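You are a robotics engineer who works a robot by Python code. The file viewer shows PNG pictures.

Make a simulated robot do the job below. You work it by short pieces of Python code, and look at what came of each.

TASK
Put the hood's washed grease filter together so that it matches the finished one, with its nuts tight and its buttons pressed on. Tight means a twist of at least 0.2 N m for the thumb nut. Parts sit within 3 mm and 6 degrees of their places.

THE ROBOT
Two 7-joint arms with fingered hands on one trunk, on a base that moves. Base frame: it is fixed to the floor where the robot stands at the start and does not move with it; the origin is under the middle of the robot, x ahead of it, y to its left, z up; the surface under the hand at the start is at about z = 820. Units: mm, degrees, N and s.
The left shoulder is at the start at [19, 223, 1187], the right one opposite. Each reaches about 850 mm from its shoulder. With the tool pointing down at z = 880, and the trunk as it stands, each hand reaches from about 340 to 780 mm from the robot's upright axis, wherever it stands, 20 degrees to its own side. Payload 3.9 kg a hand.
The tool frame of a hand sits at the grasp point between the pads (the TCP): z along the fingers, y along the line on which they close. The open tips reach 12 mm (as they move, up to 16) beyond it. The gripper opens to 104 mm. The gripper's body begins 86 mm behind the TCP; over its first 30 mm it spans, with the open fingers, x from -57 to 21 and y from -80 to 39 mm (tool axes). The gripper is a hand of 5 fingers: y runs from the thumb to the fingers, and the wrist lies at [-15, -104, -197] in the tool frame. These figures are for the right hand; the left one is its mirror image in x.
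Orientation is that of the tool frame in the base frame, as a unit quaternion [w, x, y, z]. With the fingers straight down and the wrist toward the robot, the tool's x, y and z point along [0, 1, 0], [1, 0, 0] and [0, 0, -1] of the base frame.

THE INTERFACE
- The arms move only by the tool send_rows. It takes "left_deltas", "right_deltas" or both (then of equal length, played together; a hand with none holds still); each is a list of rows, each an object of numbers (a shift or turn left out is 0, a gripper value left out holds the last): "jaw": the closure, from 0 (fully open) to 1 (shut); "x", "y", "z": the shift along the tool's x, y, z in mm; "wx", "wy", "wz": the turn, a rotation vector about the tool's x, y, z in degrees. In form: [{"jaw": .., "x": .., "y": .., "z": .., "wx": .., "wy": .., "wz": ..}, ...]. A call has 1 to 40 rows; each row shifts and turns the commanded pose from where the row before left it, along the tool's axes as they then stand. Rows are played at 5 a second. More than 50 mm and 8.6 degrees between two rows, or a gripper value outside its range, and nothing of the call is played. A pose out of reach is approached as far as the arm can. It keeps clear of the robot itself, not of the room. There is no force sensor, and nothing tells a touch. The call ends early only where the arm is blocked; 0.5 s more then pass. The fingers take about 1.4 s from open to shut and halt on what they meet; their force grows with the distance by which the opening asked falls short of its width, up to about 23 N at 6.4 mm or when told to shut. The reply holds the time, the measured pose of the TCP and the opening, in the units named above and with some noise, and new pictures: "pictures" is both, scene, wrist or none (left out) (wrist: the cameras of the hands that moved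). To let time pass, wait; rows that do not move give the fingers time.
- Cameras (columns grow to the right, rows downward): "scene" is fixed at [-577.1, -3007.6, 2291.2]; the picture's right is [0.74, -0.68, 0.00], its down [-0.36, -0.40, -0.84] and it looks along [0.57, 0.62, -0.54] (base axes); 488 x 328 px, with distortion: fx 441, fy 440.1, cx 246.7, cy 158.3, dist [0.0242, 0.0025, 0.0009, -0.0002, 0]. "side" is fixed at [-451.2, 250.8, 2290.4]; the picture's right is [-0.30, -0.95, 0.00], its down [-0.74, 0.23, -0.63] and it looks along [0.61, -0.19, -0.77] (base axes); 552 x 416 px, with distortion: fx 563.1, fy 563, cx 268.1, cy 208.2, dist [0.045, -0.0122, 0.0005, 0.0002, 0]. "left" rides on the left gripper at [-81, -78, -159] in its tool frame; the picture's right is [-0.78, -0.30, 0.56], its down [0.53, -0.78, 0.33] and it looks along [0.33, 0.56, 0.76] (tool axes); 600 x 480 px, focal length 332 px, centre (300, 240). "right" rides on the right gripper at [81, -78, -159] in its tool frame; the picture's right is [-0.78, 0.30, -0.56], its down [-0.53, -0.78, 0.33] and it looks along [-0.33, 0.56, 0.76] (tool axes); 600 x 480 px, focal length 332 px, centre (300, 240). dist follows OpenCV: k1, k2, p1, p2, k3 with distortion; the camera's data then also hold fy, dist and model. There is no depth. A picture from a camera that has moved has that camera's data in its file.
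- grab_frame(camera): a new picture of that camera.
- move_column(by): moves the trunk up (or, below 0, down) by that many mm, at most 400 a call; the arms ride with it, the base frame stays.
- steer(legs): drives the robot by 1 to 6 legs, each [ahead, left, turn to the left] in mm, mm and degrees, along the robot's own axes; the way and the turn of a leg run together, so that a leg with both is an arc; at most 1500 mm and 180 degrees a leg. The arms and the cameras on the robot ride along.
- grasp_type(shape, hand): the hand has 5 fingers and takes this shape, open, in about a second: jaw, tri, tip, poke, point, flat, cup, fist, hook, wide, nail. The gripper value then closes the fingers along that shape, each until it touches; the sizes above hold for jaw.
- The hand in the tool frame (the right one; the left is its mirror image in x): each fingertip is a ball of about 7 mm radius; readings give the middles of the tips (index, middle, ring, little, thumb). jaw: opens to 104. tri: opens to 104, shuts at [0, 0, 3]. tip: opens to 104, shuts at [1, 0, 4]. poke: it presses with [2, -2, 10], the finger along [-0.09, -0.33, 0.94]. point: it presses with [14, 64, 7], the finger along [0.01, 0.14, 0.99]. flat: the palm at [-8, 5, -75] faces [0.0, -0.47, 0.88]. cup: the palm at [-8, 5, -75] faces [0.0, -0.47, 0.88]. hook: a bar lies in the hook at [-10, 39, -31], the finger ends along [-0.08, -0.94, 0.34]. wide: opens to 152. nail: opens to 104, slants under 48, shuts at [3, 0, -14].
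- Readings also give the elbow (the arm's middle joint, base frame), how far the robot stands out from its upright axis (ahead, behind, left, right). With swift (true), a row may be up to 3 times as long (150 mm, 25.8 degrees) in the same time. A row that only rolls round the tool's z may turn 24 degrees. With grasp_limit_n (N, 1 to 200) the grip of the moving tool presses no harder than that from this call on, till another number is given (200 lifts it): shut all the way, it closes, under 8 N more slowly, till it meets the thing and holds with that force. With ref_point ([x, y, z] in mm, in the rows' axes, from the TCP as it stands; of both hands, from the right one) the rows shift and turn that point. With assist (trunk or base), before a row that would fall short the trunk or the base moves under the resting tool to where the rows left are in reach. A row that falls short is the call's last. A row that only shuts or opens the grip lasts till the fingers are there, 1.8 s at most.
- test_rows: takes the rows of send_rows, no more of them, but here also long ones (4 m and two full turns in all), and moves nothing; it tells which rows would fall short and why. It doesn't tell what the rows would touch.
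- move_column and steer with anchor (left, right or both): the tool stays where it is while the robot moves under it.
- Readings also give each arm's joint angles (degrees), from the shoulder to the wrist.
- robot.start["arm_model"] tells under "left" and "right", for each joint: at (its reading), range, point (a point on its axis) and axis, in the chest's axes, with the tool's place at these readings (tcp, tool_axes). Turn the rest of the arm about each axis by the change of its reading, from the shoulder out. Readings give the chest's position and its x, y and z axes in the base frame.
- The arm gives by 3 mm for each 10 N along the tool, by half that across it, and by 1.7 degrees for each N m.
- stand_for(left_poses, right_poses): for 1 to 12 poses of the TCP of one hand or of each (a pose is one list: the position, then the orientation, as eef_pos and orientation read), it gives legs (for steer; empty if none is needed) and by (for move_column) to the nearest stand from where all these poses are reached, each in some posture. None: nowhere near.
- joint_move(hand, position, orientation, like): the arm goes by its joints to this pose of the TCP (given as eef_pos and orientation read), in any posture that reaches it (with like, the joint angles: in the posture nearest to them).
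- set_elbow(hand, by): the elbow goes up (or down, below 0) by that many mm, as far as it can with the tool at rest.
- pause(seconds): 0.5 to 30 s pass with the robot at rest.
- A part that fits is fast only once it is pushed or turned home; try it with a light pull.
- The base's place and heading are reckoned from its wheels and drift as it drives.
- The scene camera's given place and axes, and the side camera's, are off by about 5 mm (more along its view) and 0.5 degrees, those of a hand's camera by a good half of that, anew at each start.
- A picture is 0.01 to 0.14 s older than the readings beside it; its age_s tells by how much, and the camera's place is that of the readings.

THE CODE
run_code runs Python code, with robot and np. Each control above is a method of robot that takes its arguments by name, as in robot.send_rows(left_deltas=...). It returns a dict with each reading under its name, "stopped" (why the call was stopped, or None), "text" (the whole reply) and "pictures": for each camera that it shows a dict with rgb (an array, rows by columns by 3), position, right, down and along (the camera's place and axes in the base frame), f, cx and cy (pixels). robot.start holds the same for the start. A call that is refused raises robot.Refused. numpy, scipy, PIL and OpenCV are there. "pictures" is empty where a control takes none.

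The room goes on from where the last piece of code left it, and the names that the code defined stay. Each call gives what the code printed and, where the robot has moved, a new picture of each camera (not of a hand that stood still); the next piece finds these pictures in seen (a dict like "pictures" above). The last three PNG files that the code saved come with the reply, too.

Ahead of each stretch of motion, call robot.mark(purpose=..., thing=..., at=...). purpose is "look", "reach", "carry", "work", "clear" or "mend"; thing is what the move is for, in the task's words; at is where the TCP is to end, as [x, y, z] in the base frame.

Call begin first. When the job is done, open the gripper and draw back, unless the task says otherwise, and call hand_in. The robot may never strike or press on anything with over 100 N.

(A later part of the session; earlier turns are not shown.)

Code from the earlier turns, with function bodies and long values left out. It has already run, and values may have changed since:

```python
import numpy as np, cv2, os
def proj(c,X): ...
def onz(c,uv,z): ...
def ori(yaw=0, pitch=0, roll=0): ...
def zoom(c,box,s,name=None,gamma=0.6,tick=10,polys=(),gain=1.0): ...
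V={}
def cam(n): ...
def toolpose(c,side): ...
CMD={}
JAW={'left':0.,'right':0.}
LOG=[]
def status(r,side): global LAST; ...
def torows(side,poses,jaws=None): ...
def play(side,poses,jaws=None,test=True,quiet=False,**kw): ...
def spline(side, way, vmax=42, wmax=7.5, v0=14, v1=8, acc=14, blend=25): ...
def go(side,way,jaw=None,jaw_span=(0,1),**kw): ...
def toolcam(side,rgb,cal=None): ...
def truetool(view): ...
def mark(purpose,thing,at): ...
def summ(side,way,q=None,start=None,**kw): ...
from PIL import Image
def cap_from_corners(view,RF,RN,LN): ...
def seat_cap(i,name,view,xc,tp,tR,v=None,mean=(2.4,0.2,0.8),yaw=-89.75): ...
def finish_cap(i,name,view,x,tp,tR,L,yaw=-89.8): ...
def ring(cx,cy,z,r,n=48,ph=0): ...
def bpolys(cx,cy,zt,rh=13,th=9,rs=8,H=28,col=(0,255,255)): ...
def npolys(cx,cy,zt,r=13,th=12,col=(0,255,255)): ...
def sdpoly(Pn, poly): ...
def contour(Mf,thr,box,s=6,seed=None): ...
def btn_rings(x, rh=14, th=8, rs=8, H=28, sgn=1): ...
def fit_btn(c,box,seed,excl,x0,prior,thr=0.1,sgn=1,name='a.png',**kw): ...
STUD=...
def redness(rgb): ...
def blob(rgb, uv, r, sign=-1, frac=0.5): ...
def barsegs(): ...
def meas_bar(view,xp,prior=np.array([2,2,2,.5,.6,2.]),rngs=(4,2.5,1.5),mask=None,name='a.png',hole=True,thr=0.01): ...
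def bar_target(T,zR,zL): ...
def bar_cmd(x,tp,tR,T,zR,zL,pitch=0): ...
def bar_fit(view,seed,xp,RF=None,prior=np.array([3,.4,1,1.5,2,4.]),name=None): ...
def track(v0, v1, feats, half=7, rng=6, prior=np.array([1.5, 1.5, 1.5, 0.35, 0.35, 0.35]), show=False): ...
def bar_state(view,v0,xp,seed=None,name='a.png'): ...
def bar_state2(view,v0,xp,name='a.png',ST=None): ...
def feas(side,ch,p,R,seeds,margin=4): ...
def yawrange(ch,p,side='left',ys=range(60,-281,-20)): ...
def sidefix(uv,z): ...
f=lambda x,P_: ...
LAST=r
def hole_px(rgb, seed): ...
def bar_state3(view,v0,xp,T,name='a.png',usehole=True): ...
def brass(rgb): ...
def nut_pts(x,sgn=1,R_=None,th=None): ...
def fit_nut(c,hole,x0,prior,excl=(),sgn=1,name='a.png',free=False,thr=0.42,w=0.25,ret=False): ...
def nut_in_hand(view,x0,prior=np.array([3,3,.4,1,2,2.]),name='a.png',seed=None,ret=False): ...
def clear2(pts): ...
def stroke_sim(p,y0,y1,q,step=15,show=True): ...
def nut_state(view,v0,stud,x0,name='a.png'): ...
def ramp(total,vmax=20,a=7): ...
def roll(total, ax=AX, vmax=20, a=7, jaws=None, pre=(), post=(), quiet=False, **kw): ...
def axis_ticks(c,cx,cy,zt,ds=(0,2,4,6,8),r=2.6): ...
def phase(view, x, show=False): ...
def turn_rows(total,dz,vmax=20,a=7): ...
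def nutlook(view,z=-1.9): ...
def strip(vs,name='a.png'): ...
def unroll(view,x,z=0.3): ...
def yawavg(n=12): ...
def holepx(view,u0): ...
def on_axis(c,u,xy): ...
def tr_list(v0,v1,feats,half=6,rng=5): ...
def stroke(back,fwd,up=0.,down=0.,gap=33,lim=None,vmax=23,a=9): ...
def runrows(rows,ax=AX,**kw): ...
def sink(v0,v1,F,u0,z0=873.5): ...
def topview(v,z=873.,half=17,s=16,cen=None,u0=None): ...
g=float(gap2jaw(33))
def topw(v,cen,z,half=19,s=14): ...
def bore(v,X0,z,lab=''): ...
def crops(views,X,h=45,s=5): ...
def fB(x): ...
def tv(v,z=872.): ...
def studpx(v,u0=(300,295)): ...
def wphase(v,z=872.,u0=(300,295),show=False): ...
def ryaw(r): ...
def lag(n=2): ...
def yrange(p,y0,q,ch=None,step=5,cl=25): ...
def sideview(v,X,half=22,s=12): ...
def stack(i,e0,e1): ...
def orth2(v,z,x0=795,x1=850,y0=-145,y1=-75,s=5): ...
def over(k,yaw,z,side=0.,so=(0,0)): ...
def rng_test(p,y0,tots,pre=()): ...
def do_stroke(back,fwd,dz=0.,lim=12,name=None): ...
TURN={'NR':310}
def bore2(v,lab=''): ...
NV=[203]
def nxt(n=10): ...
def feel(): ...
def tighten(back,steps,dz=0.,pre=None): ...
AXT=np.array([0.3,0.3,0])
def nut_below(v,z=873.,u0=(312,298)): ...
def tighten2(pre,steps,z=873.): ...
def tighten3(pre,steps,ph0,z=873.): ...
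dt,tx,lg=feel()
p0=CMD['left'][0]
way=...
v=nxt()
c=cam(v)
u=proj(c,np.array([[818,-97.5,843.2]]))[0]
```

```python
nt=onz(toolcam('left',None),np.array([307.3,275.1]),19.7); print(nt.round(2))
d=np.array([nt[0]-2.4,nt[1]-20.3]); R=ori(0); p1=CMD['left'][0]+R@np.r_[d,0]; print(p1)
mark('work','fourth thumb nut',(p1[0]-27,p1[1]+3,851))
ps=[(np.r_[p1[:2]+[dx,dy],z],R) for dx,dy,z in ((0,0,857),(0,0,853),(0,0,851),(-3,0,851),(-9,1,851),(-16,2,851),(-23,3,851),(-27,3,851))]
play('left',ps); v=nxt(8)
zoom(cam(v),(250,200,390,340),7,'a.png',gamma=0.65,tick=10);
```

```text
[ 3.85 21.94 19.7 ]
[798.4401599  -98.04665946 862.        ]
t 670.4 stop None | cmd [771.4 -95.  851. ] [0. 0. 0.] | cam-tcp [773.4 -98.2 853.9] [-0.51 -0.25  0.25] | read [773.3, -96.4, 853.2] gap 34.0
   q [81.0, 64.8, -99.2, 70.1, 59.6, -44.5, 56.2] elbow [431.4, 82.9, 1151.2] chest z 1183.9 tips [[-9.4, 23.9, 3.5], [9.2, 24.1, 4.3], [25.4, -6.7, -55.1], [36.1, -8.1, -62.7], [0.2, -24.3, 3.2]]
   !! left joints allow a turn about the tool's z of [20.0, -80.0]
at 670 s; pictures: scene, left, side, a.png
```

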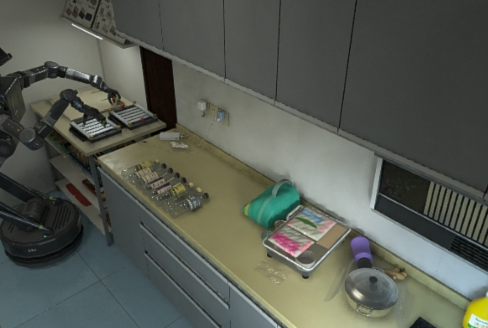

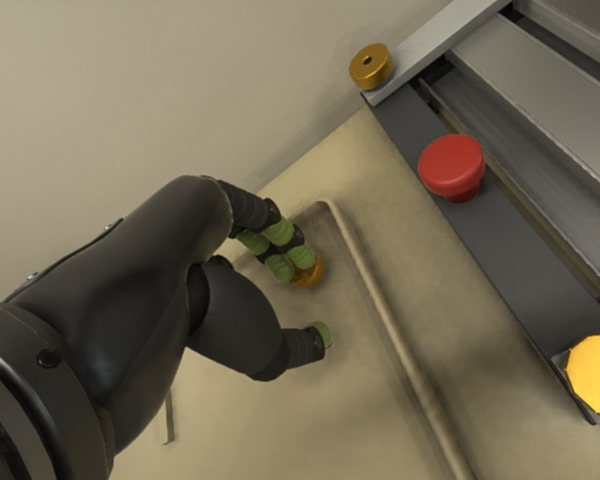

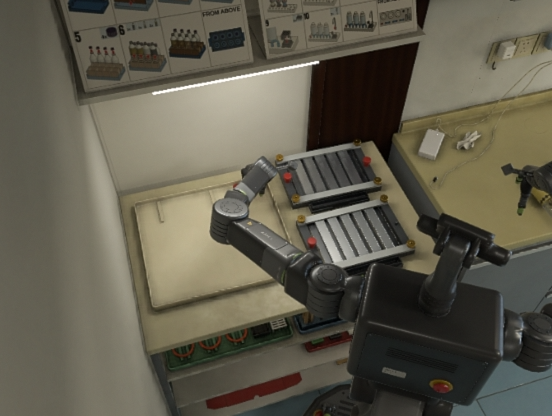

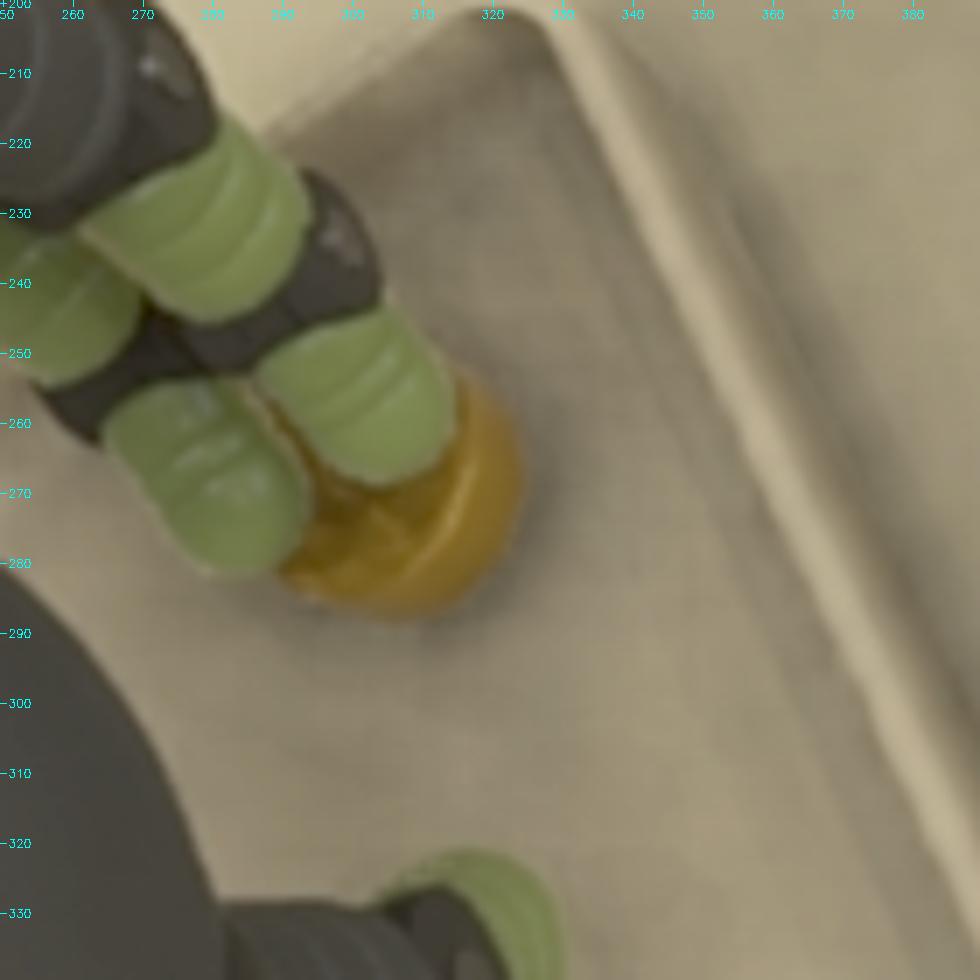

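```python
mark('reach','fourth thumb nut',(792.5,-96.5,840.6))
ps=[(np.array(p_),R) for p_ in [(771.6,-95,855.5),(777,-95.5,859),(787,-96.3,859),(792.5,-96.7,857)]]
play('left',ps); v=nxt(8)
x=nut_below(v,z=843.3,u0=(313,297))
```

```text
t 671.7 stop None | cmd [792.5 -96.7 857. ] [0. 0. 0.] | cam-tcp [792.2 -98.4 858.6] [-0.46  0.03  0.36] | read [794.6, -97.7, 858.1] gap 33.3
   q [81.1, 61.6, -98.0, 63.1, 63.9, -44.0, 50.3] elbow [438.2, 67.1, 1146.8] chest z 1183.9 tips [[-9.0, 22.4, 4.0], [9.2, 24.1, 4.3], [25.4, -6.7, -55.1], [36.1, -8.1, -62.7], [0.2, -24.3, 3.2]]
   !! left joints allow a turn about the tool's z of [20.0, -70.0]
hole px [312.21 294.62] nut [ 3.370e+00  5.140e+00  1.461e+01  2.777e+01 -1.000e-02  1.000e-02
  1.310e+01  1.000e+01] bottom [ 3.38  5.15 29.61] rms 0.49 n 92
nut in tool [ 3.37  5.14 14.61] world [797.3 -95.  844. ]
at 672 s; pictures: scene, left, side, a.png
```

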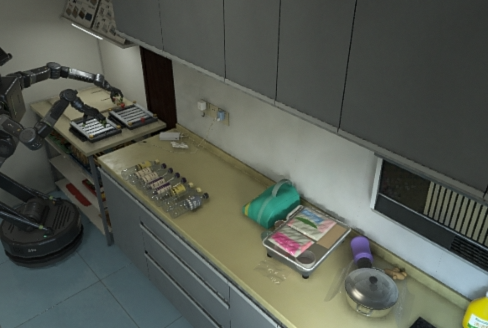

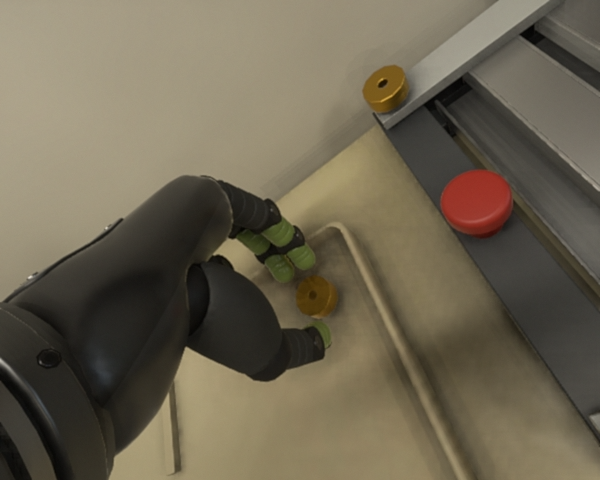

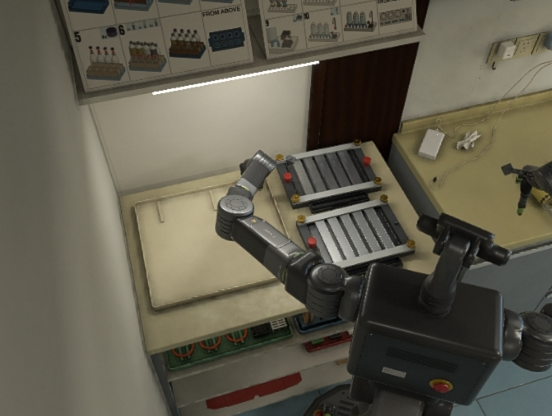

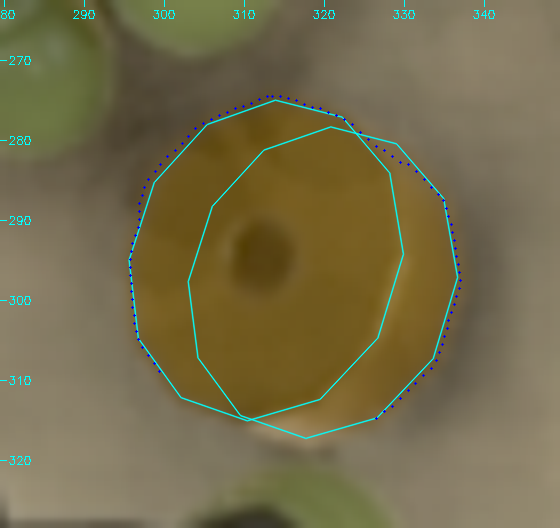

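```python
ps=[(np.array(p_),R) for p_ in [(793.5,-95.6,852),(793.8,-95.1,846),(793.6,-95.1,842),(793.4,-95.1,840.3)]]
rows=torows('left',ps,None)+[dict(jaw=1.)]
r=robot.send_rows(left_deltas=rows,grasp_limit_n=12); CMD['left']=ps[-1]; JAW['left']=1.; status(r,'left'); v=nxt(6)
h=holepx(v,(300,294)); print(h)
hv=over('NL',-65,892,side=11,so=(0,0.5)); print(hv[0])
way=[((790,-95,880),ori(0)),((750,-100,906),ori(-3)),((520,-135,908),ori(-45)),(hv[0]+[10,8,10],ori(-65)),hv]
qe,_=summ('left',way,wmax=8.4,blend=30)
ps=spline('left',way,wmax=8.4,blend=30); rows0=torows('left',ps,None); print(robot.test_rows(left_deltas=rows0)['text'][:100])
p_on=over('NL',-65,873)
rows1=torows('left',ps+[p_on],None)
for tot in (180,200,215,230): print(tot,robot.test_rows(left_deltas=rows1+[dict(wz=float(w)) for w in ramp(tot,23,9)])['text'].split('\n')[0][:200])
stroke_sim(p_on[0],-65,-290,qe,step=15);
```

```text
t 674.3 stop None | cmd [793.4 -95.1 840.3] [0. 0. 0.] | cam-tcp [795.5 -95.9 841.3] [-0.5  -0.09 -0.1 ] | read [794.6, -95.8, 840.8] gap 19.8
   q [79.7, 60.5, -99.6, 61.0, 64.6, -40.9, 51.0] elbow [441.3, 59.9, 1145.5] chest z 1186.4 tips [[-7.7, 15.2, 3.3], [8.2, 16.2, 4.2], [24.5, -6.8, -60.7], [35.0, -8.1, -67.0], [-0.6, -20.2, 3.2]]
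   !! left joints allow a turn about the tool's z of [20.0, -70.0]
[300.40649414 297.81243896]
[ 407.52742697 -181.75765232  892.        ]
rows 13 max y 210.0 end [ 322.  203. 1180.] clear wall,table,chest [100. 136. 168.] jm 4.0 err 0.0 [  82.   94. -106.  140.   53.  -39.   28.]
every row is in reach
left fingertips at the last pose, as now bent (base frame): [[407.0, -197.0, 8
180 every row is in reach
200 every row is in reach
215 every row is in reach
230 every row is in reach
    -65 q [  80.   91. -109.  141.   44.  -38.   35.] elbow [ 333.  196. 1176.] tab 130 chest 157 jm 3 err 0.0
    -80 q [  81.   91. -107.  136.   68.  -34.    2.] elbow [ 333.  196. 1177.] tab 130 chest 184 jm 8 err 0.0
    -95 q [  82.   89. -106.  131.   90.  -36.  -28.] elbow [ 343.  189. 1175.] tab 130 chest 208 jm 13 err 0.0
   -110 q [  83.   86. -105.  125.  105.  -43.  -51.] elbow [ 358.  177. 1173.] tab 130 chest 214 jm 19 err 0.0
   -125 q [  83.   82. -104.  121.  113.  -52.  -68.] elbow [ 375.  160. 1170.] tab 130 chest 211 jm 23 err 0.0
   -140 q [  84.   77. -103.  116.  117.  -61.  -81.] elbow [ 394.  140. 1167.] tab 130 chest 207 jm 28 err 0.0
   -155 q [  84.   72. -103.  113.  119.  -69.  -92.] elbow [ 411.  118. 1164.] tab 130 chest 202 jm 31 err 0.0
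   -170 q [  85.   67. -103.  110.  118.  -77. -102.] elbow [ 426.   95. 1162.] tab 130 chest 195 jm 34 err 0.0
   -185 q [  85.   63. -103.  109.  117.  -84. -111.] elbow [ 438.   71. 1161.] tab 130 chest 188 jm 31 err 0.0
   -200 q [  86.   58. -104.  109.  114.  -91. -119.] elbow [ 448.   49. 1160.] tab 130 chest 181 jm 24 err 0.0
   -215 q [  86.   55. -105.  110.  110.  -96. -128.] elbow [ 455.   30. 1160.] tab 130 chest 174 jm 19 err 0.0
   -230 q [  87.   52. -106.  112.  105. -100. -136.] elbow [ 460.   12. 1161.] tab 130 chest 169 jm 15 err 0.0
   -245 q [  87.   49. -107.  115.  100. -103. -145.] elbow [ 4.640e+02 -1.000e+00  1.162e+03] tab 130 chest 164 jm 12 err 0.0
   -260 q [  88.   47. -109.  119.   94. -106. -153.] elbow [ 466.  -12. 1164.] tab 130 chest 161 jm 9 err 0.0
   -275 q [  89.   46. -111.  123.   87. -108. -162.] elbow [ 468.  -18. 1166.] tab 130 chest 159 jm 7 err 0.0
   -290 q [  90.   46. -113.  128.   79. -108. -171.] elbow [ 468.  -20. 1170.] tab 130 chest 140 jm 1 err 0.0
at 674 s; pictures: scene, left, side
```

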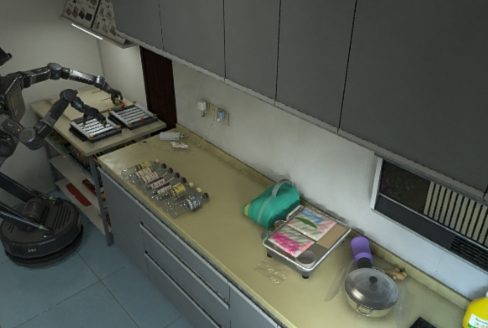

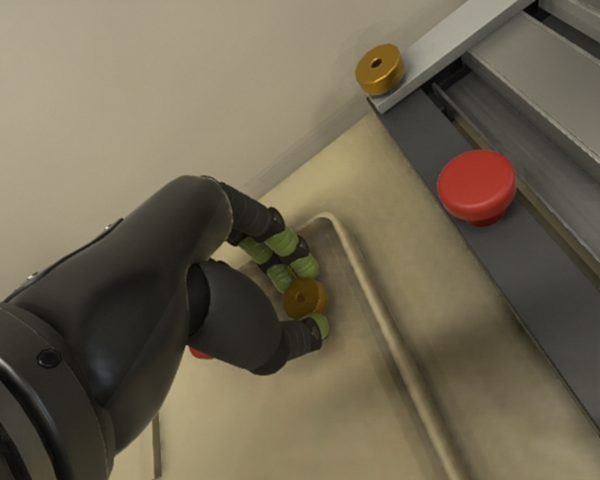

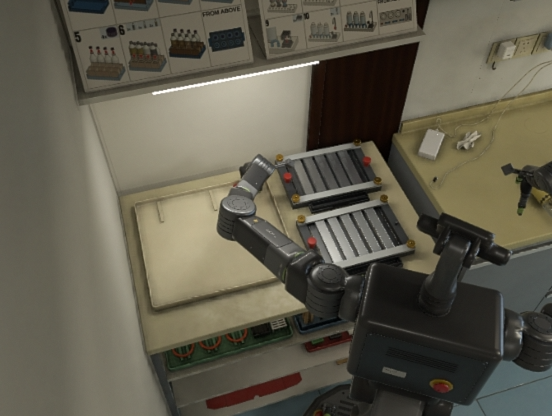

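```python
mark('carry','fourth thumb nut',hv[0])
go('left',way,wmax=8.4,blend=30); v=nxt()
c=cam(v); print(holepx(v,(300,297)))
Image.fromarray(np.hstack([zoom(c,(270,265,360,335),9,None,gamma=0.55,tick=10,polys=[(ring(*STUD['NL'],2.3),(0,255,255))])])).save('a.png')
```

```text
t 678.0 stop None | cmd [ 407.5 -181.8  892. ] [-65.   0.   0.] | cam-tcp [ 405.8 -178.1  891.5] [-65.02  -0.2    0.07] | read [404.7, -180.4, 889.4] gap 18.3
   q [74.4, 94.6, -98.8, 140.8, 52.8, -38.0, 27.7] elbow [317.4, 203.8, 1184.0] chest z 1185.7 tips [[-9.1, 13.6, 4.4], [7.9, 14.8, 4.0], [26.0, -3.5, -66.3], [37.2, -5.7, -68.8], [-0.6, -20.2, 3.2]]
   !! left joints allow a turn about the tool's z of [220.0, -10.0]
[300.4173584  298.20321655]
at 678 s; pictures: scene, left, side, a.png
```

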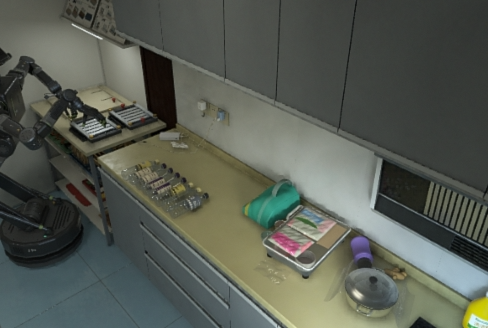

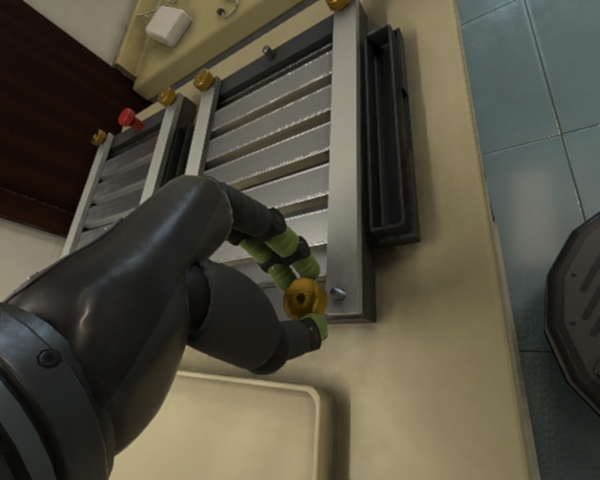

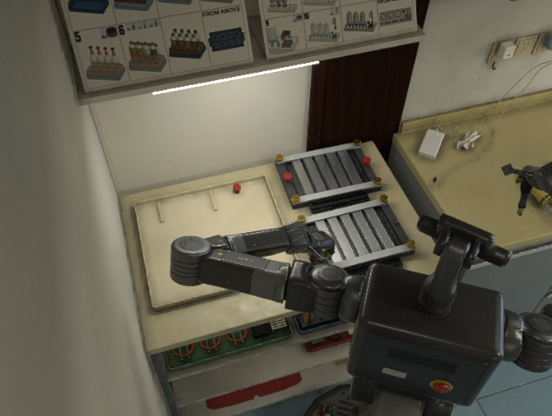

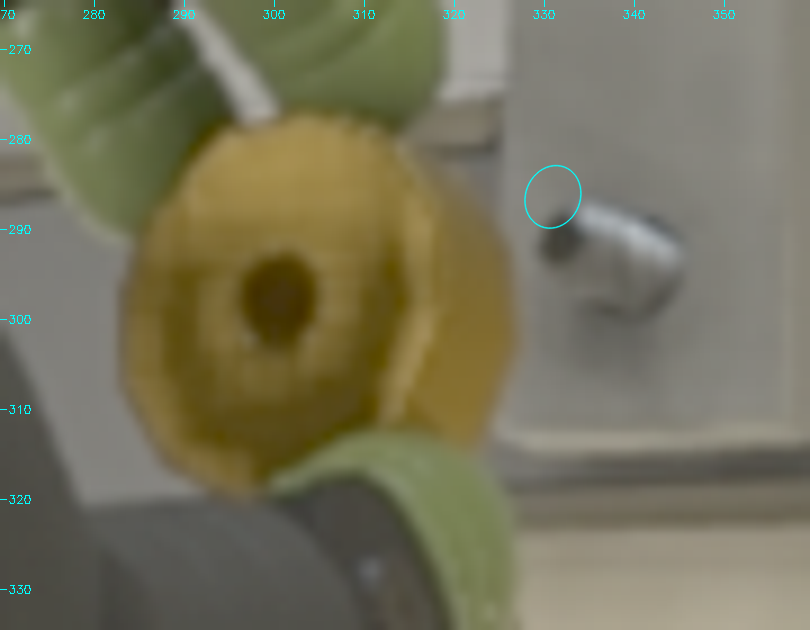

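```python
tc=toolcam('left',None); nt=onz(tc,np.array([300.4,298.1]),-2.9); st_=onz(tc,np.array([332.4,290.7]),20.3); d=st_[:2]+[1.1,1.2]-nt[:2]; print(nt.round(2),st_.round(2),d.round(2))
R=CMD['left'][1]; p_=CMD['left'][0]; pN=p_+R@np.r_[d,0]
mark('carry','fourth thumb nut',(*pN[:2],872))
ps=[(np.r_[p_[:2]+(pN-p_)[:2]*f,z],R) for f,z in ((0.55,891),(0.95,888),(1,885),(1,881.5),(1,878.5))]
play('left',ps); v=nxt(8); strip([f'L{NV[0]-2}',v],'a.png'); print(holepx(v,(300,298)))
```

```text
[ 3.03 -1.69 -2.9 ] [-8.7   2.63 20.3 ] [-10.63   5.52]
t 679.3 stop None | cmd [ 400.2 -191.3  878.5] [-65.   0.   0.] | cam-tcp [ 400.4 -189.1  879.6] [-6.504e+01 -2.500e-01  2.000e-02] | read [401.4, -189.6, 879.2] gap 20.2
   q [73.0, 91.6, -100.0, 140.7, 46.7, -38.2, 33.3] elbow [331.6, 193.8, 1178.4] chest z 1185.6 tips [[-9.1, 13.6, 4.4], [8.9, 16.5, 3.4], [26.0, -3.5, -66.3], [37.2, -5.7, -68.8], [-1.2, -19.3, 3.0]]
   !! left joints allow a turn about the tool's z of [220.0, -10.0]
[297.03686523 297.2885437 ]
at 679 s; pictures: scene, left, side, a.png
```

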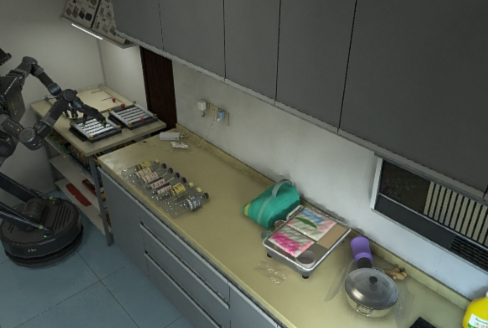

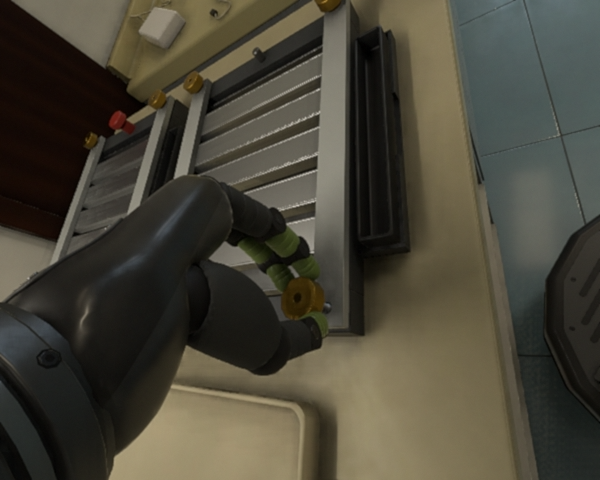

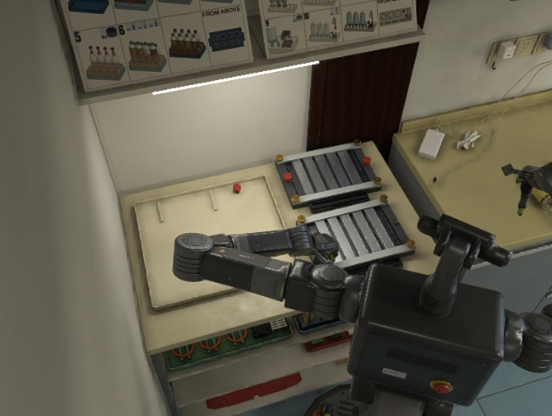

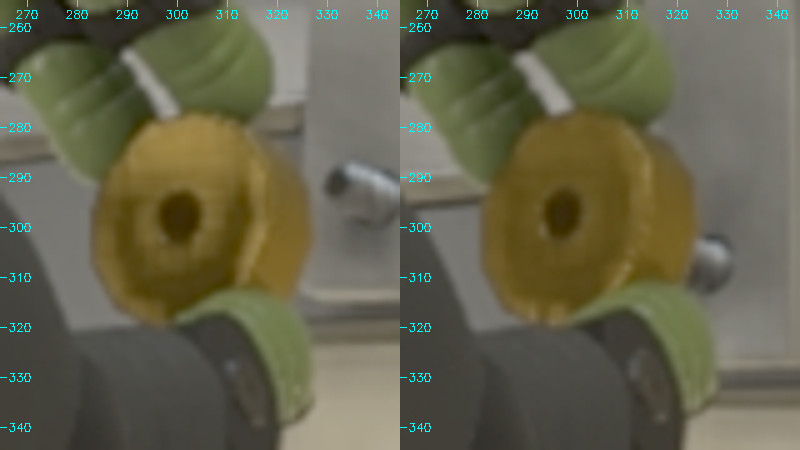

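```python
tc=toolcam('left',V[v]['rgb']); v0=f'L{NV[0]-2}'; tc0=toolcam('left',V[v0]['rgb'])
c0=cam(v0)
FE2=[onz(c0,np.array(u,float),z) for u,z in [((375,320),826),((419,241),826),((268,50),858),((338,294),860),((327,388),847),((203,78),868),((362,313),852),((330,243),852),((330,198),852),((330,155),852),((396,30),840)]]
tp1,tR1=track(v0,v,FE2,half=6,rng=8); tp0,tR0=truetool(v0); print('moved in tool axes',(tR0.T@(tp1-tp0)).round(2))
S=tp0+tR0@st_; s1=tR1.T@(S-tp1); print('stud top in tool now',s1.round(2))
x,b,im=nut_in_hand(v,np.array([3.5,-2,-4.5,0,0,0.]),prior=np.array([3,3,1.5,1,6,6.]),name=None,seed=(297,297),ret=True)
x0,b0,im0=nut_in_hand(v0,np.array([3,-1.7,-2.9,0,0,0.]),prior=np.array([3,3,.3,1,6,6.]),name=None,seed=(300,298),ret=True)
Image.fromarray(np.hstack([im0,im])).save('a.png')
zoom(tc,(275,270,345,330),12,'b.png',gamma=0.55,tick=10,polys=[(ring(s1[0],s1[1],s1[2],2.3),(0,255,255)),(ring(s1[0],s1[1],s1[2]+12,3),(0,255,0))]);
```

```text
tracked 10 of 11 rms 0.39 max 1.2 tool [ 400.3  -188.39  882.49] [-64.98  -0.11   0.27] cmd-true [-0.1 -2.9 -4. ]
moved in tool axes [-9.36  6.92  8.99]
stud top in tool now [ 0.63 -4.27 11.32]
hole px [297.04 297.29] nut [ 5.   -0.22 -3.3   5.95 -0.53 -4.13 13.1  10.  ] bottom [ 3.92 -0.09 11.66] rms 0.72 n 98
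hole px [300.42 298.2 ] nut [ 3.74 -1.36 -2.75  6.34 -3.65 -3.99 13.1  10.  ] bottom [ 2.69 -0.4  12.18] rms 1.01 n 97
at 679 s; pictures: a.png, b.png
```

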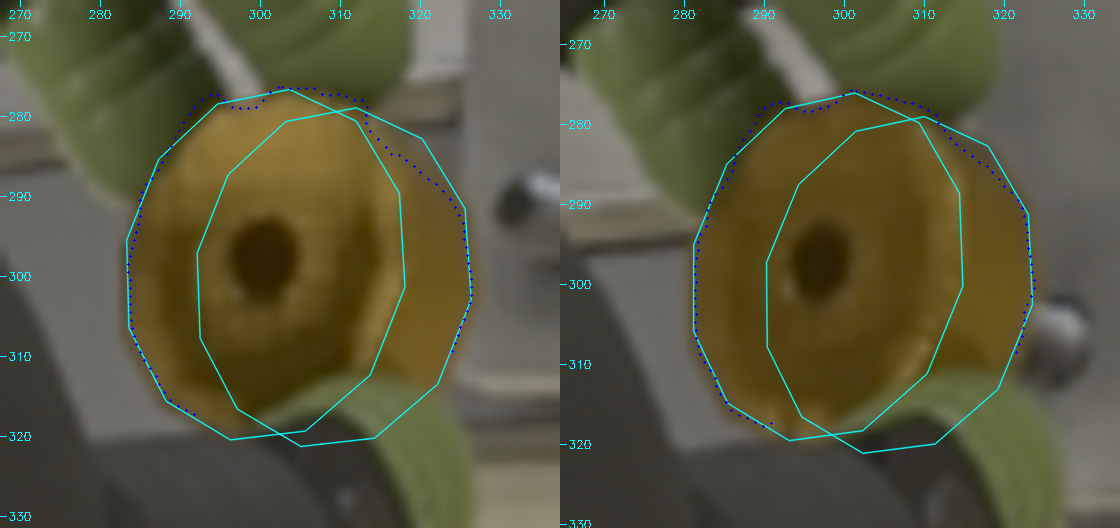

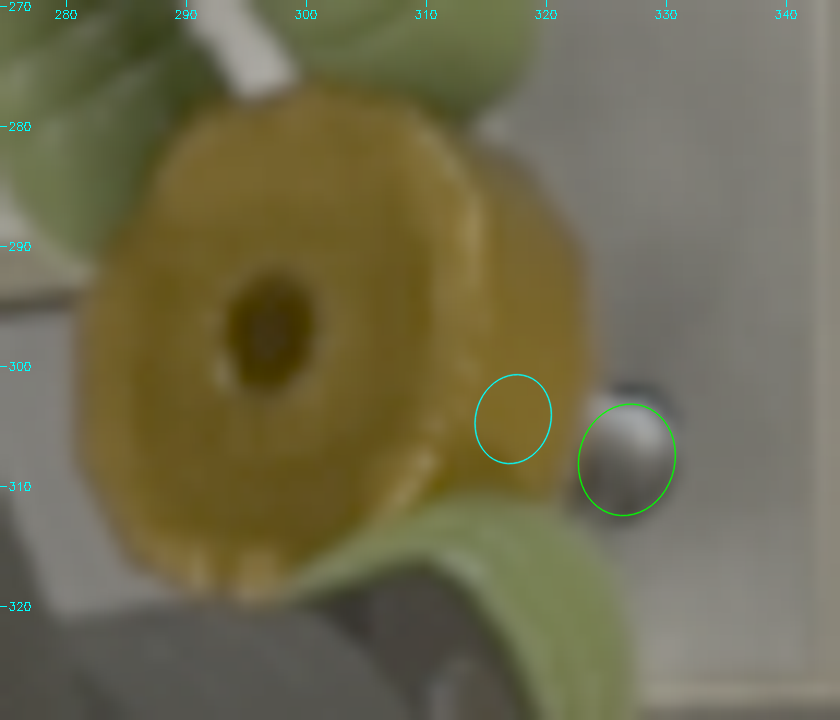

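```python
mark('mend','fourth thumb nut',(*pN[:2],872))
runrows([dict(z=-3.),dict(z=-1.,x=-1.4,y=-1.2),dict(x=-1.3,y=-1.1)]); v=nxt()
def studcheck(v):
    tp1,tR1=track(v0,v,FE2,half=6,rng=8); s1=tR1.T@(S-tp1)
    zr=(toolpose(V[v],'left')[0][2]+V[v]['rd']['left_eef_pos'][2])/2; tc=toolcam('left',V[v]['rgb'])
    s2=onz(tc,proj(tc,s1[None])[0],870.8-zr+2*(zr-870.8)); s2=(s1+s2)/2
    h=holepx(v,(299,297.5)); print('stud top in tool',s1.round(2),'blend',s2.round(2),'z',round(zr,1),'hole',h.round(1),'nut at -2.9',onz(tc,h,-2.9).round(2),'at -4.5',onz(tc,h,-4.5).round(2))
    zoom(tc,(275,270,345,330),12,'b.png',gamma=0.55,tick=10,polys=[(ring(s1[0],s1[1],s1[2],2.3),(0,255,255)),(ring(s1[0],s1[1],s1[2]+12,3),(0,255,0))])
studcheck(v)
x,b=nut_in_hand(v,np.array([3.5,-1.5,-3.7,0,0,0.]),prior=np.array([3,3,.5,1,6,6.]),name='a.png',seed=(298,297))
```

```text
t 680.4 stop None | cmd [ 396.8 -190.3  882.5] [-65.   0.   0.] | cam-tcp [ 397.2 -189.1  882. ] [-6.502e+01 -2.200e-01  3.000e-02] | read [399.0, -187.6, 881.2] gap 21.0
   q [72.9, 92.1, -99.8, 141.5, 46.5, -38.6, 33.6] elbow [328.5, 199.1, 1181.3] chest z 1186.3 tips [[-8.0, 15.1, 4.1], [8.9, 16.5, 3.4], [26.0, -3.5, -66.3], [37.2, -5.7, -68.8], [-1.0, -19.1, 2.2]]
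   !! left joints allow a turn about the tool's z of [230.0, 0.0]
tracked 10 of 11 rms 0.36 max 1.1 tool [ 396.93 -187.36  883.64] [-6.501e+01 -3.000e-02  1.300e-01] cmd-true [-0.1 -2.9 -1.1]
stud top in tool [ 3.28 -1.9  12.47] blend [ 2.89 -2.28 11.65] z 881.6 hole [298.1 297.8] nut at -2.9 [ 4.4  -0.71 -2.9 ] at -4.5 [ 3.56 -1.53 -4.5 ]
hole px [298.13 297.76] nut [ 4.32 -0.36 -2.91 17.14  2.41  2.77 13.1  10.  ] bottom [ 5.05 -0.99 12.05] rms 0.92 n 104
at 680 s; pictures: scene, left, side, b.png, a.png
```

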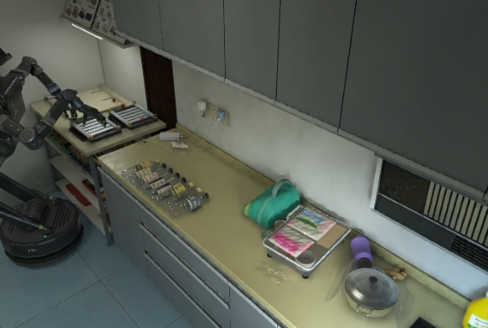

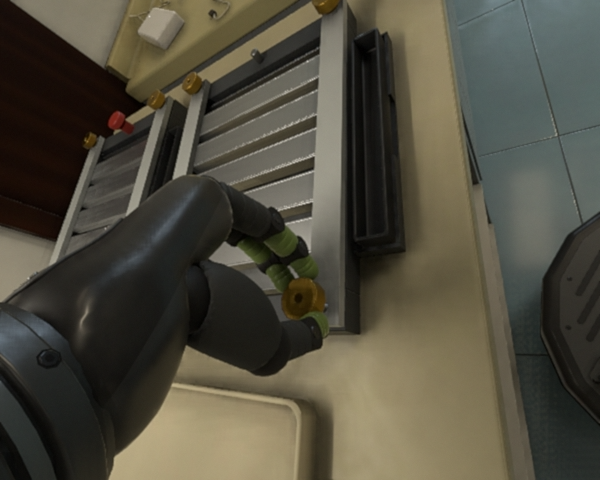

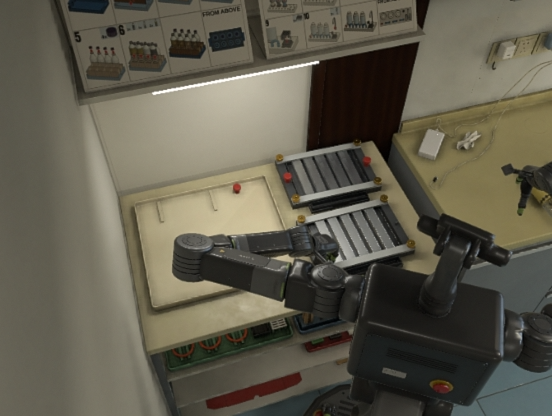

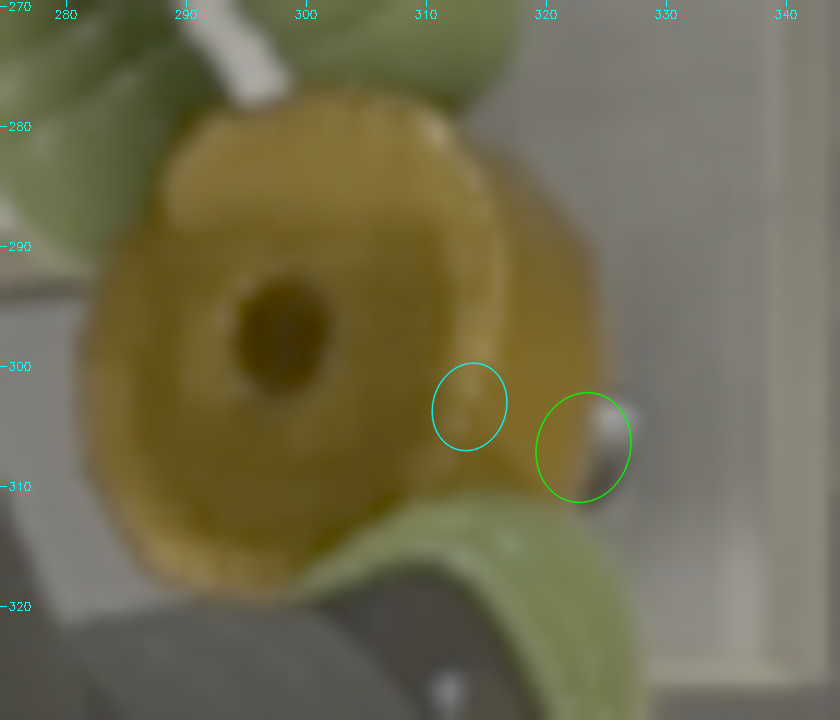

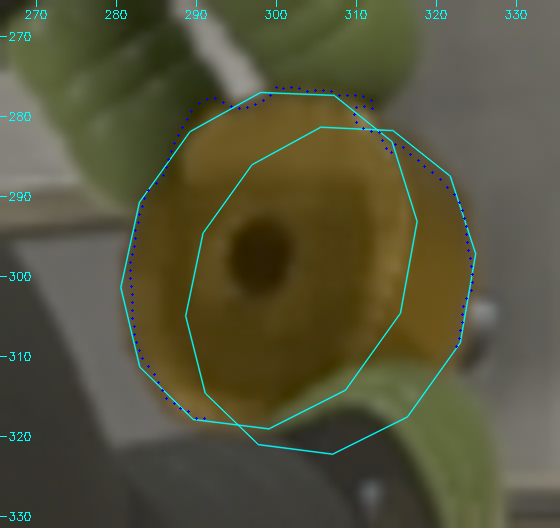

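```python
mark('carry','fourth thumb nut',(*CMD['left'][0][:2],871.5))
runrows([dict(z=2.5),dict(z=2.5)]); v=nxt(6); h=holepx(v,(298,297.5)); z_=(LOG[-1][2][2]+LAST['left_eef_pos'][2])/2; print(h,z_)
if z_<878.6 and h[0]>297.3:
    runrows([dict(z=3.5),dict(z=2.5)]); v=nxt(6); h=holepx(v,(298,297.5)); z_=(LOG[-1][2][2]+LAST['left_eef_pos'][2])/2; print(h,z_)
strip([f'L{i}' for i in range(NV[0]-3,NV[0])],'a.png')
```

```text
t 681.3 stop None | cmd [ 396.8 -190.3  877.5] [-65.   0.   0.] | cam-tcp [ 396.2 -188.   876.5] [-6.504e+01 -1.400e-01  3.000e-02] | read [397.6, -187.5, 876.6] gap 21.4
   q [72.2, 91.7, -100.4, 141.2, 44.9, -38.0, 34.5] elbow [332.5, 195.6, 1179.4] chest z 1186.4 tips [[-8.0, 15.1, 4.1], [8.9, 16.5, 3.4], [26.0, -3.5, -66.3], [37.2, -5.7, -68.8], [-0.5, -18.0, 2.2]]
   !! left joints allow a turn about the tool's z of [230.0, -10.0]
[297.53515625 297.66949463] 876.5687521082697
t 682.3 stop None | cmd [ 396.8 -190.3  871.5] [-65.   0.   0.] | cam-tcp [ 395.7 -187.3  873.2] [-6.519e+01 -2.700e-01  3.000e-02] | read [396.1, -186.1, 872.6] gap 21.1
   q [71.6, 91.5, -100.8, 140.8, 43.5, -37.3, 35.3] elbow [331.3, 196.5, 1177.0] chest z 1185.9 tips [[-8.6, 13.8, 4.0], [8.9, 16.5, 3.4], [26.0, -3.5, -66.3], [37.2, -5.7, -68.8], [-0.5, -18.0, 2.2]]
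   !! left joints allow a turn about the tool's z of [230.0, -10.0]
[297.74179077 297.87127686] 872.9044901072491
at 682 s; pictures: scene, left, side, a.png
```

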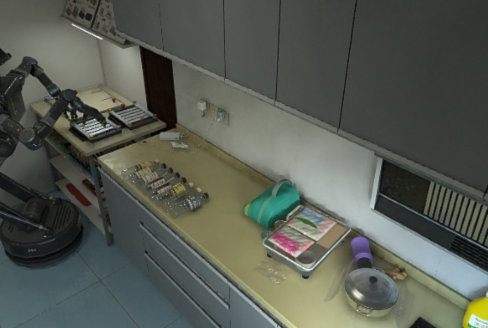

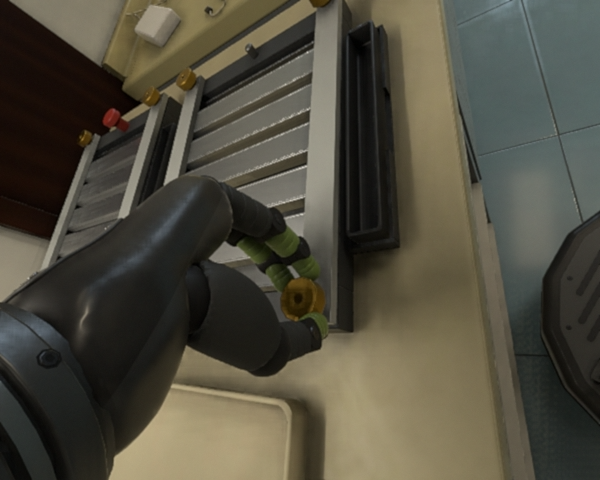

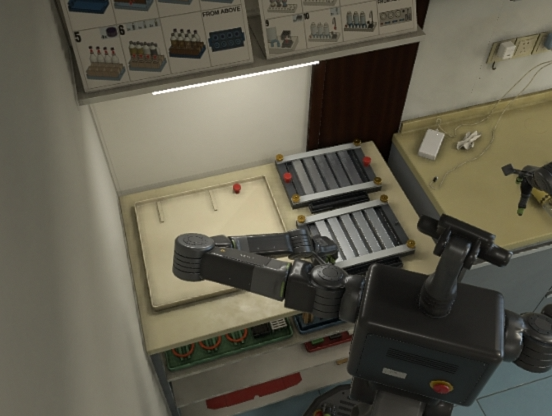

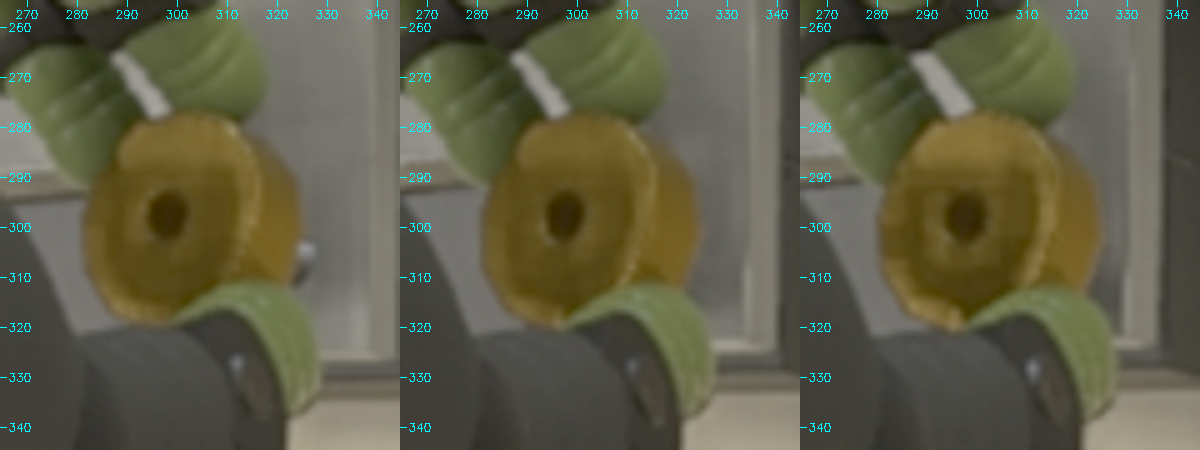

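```python
mark('work','thumb nut on the near left stud',(*CMD['left'][0][:2],871.5))
AX3=np.array([1.9,-1.2,0]); rows=[dict(wz=float(w)) for w in ramp(220,23,8.4)]; rows[0].update(x=0.3,y=-0.7)
runrows(rows,ax=AX3); TURN['NL']=220; dt,_,_=feel(); v=nxt(8); h=holepx(v,(298,297.5)); print(h,onz(toolcam('left',None),h,-3.5).round(2))
strip([f'L{i}' for i in range(NV[0]-2,NV[0])],'a.png')
```

```text
t 685.3 stop None | cmd [ 400.1 -187.   871.5] [75.  0.  0.] | cam-tcp [ 401.8 -187.2  871.9] [ 7.466e+01  3.000e-02 -2.200e-01] | read [401.1, -186.7, 871.4] gap 19.3
   q [96.2, 44.5, -119.2, 126.9, 83.5, -103.7, -168.2] elbow [468.1, -28.7, 1188.1] chest z 1181.8 tips [[-8.7, 12.7, 3.1], [8.9, 16.5, 3.4], [26.0, -3.5, -66.3], [37.2, -5.7, -68.8], [1.1, -18.3, 3.7]]
   !! left joints allow a turn about the tool's z of [10.0, -230.0]
   yaw 75 off(tool) [-1.2  0.4 -0.1] thumb [1.1, -18.3, 3.7] lag -0.37
[295.84222412 298.5736084 ] [ 5.72 -0.69 -3.5 ]
at 685 s; pictures: scene, left, side, a.png
```

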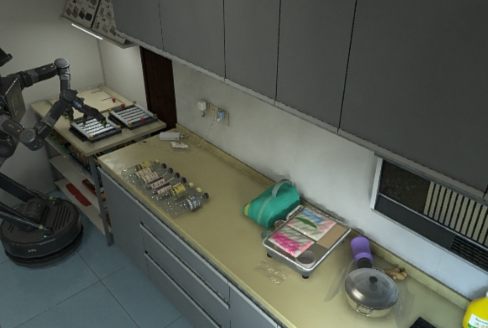

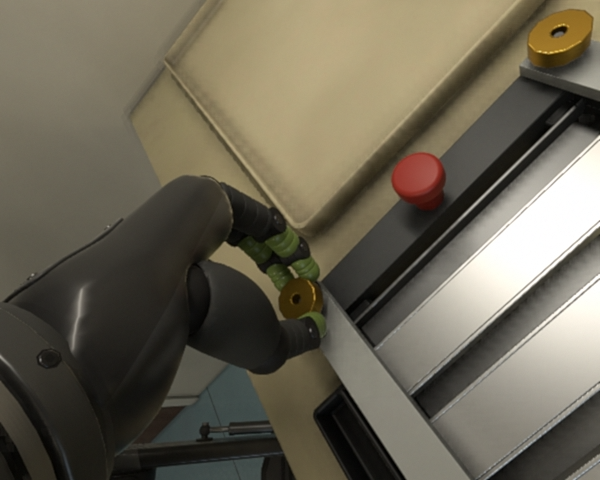

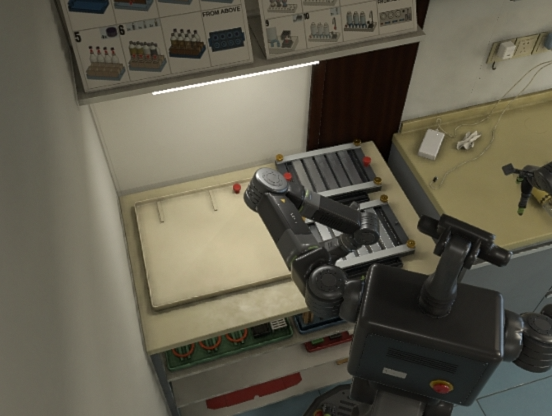

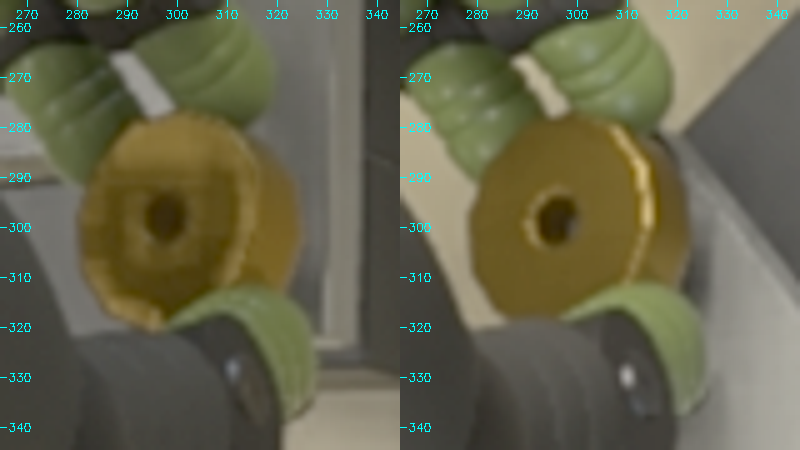

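```python
rows=[dict(jaw=g),dict(x=2.1,y=-2.0,z=-1.0,wz=-6.)]+[dict(wz=float(w)) for w in ramp(-209,23,11)]+[dict(jaw=1.)]+[dict(wz=float(w)) for w in ramp(215,23,8.4)]
runrows(rows,grasp_limit_n=12); TURN['NL']+=215; feel(); v=nxt(8); h=holepx(v,(300,294.5)); print(h)
if np.linalg.norm(h-[300,295])<3.5:
    for i in range(2):
        NV[0]+=1; ok=do_stroke(215,215,-0.5,name=f'L{NV[0]-1}'); TURN['NL']+=215
        if not ok: break
print(TURN); strip([f'L{i}' for i in range(NV[0]-3,NV[0])],'a.png')
```

```text
t 693.2 stop None | cmd [ 397.6 -188.4  872.5] [75.  0.  0.] | cam-tcp [ 398.1 -187.6  871.7] [ 7.401e+01 -2.000e-01 -5.000e-02] | read [398.0, -187.2, 871.3] gap 20.8
   q [95.1, 43.8, -119.1, 126.8, 82.8, -103.8, -167.9] elbow [469.8, -33.2, 1192.0] chest z 1186.0 tips [[-8.4, 16.7, 4.2], [8.7, 17.2, 3.9], [26.0, -3.5, -66.3], [37.2, -5.7, -68.8], [0.4, -17.3, 3.2]]
   !! left joints allow a turn about the tool's z of [10.0, -230.0]
   yaw 75 off(tool) [-0.2  1.1  1. ] thumb [0.4, -17.3, 3.2] lag -0.93
[299.13098145 293.49768066]
t 701.0 stop None | cmd [ 397.6 -188.4  872. ] [75.  0.  0.] | cam-tcp [ 397.6 -188.2  871.2] [74.07 -0.08  0.18] | read [397.8, -187.0, 870.9] gap 19.5
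   q [95.8, 44.2, -118.8, 127.3, 83.6, -104.1, -168.1] elbow [470.4, -28.2, 1188.3] chest z 1182.0 tips [[-8.9, 16.8, 4.0], [8.7, 17.2, 3.9], [26.0, -3.5, -66.3], [37.2, -5.7, -68.8], [0.1, -16.8, 3.3]]
   !! left joints allow a turn about the tool's z of [10.0, -230.0]
   off [ 0.1  0.8 -1. ] thumb [0.1, -16.8, 3.3] lag -0.98
   hole [299.4 293.5]
t 708.9 stop None | cmd [ 397.6 -188.4  871.5] [75.  0.  0.] | cam-tcp [ 398.1 -188.9  870.9] [ 7.409e+01 -2.300e-01  5.000e-02] | read [396.9, -187.5, 871.0] gap 19.5
   q [95.2, 44.4, -118.1, 127.3, 83.3, -104.6, -167.9] elbow [469.3, -29.1, 1187.2] chest z 1182.0 tips [[-7.6, 16.7, 3.4], [9.0, 15.8, 3.6], [26.0, -3.5, -66.3], [37.3, -6.6, -70.7], [0.1, -16.8, 3.3]]
   !! left joints allow a turn about the tool's z of [10.0, -230.0]
   off [-0.1  0.2 -0.6] thumb [0.1, -16.8, 3.3] lag -0.98
   hole [299.8 293.7]
{'NR': 1210, 'FR': 1575, 'NL': 865}
at 709 s; pictures: scene, left, side, a.png
```

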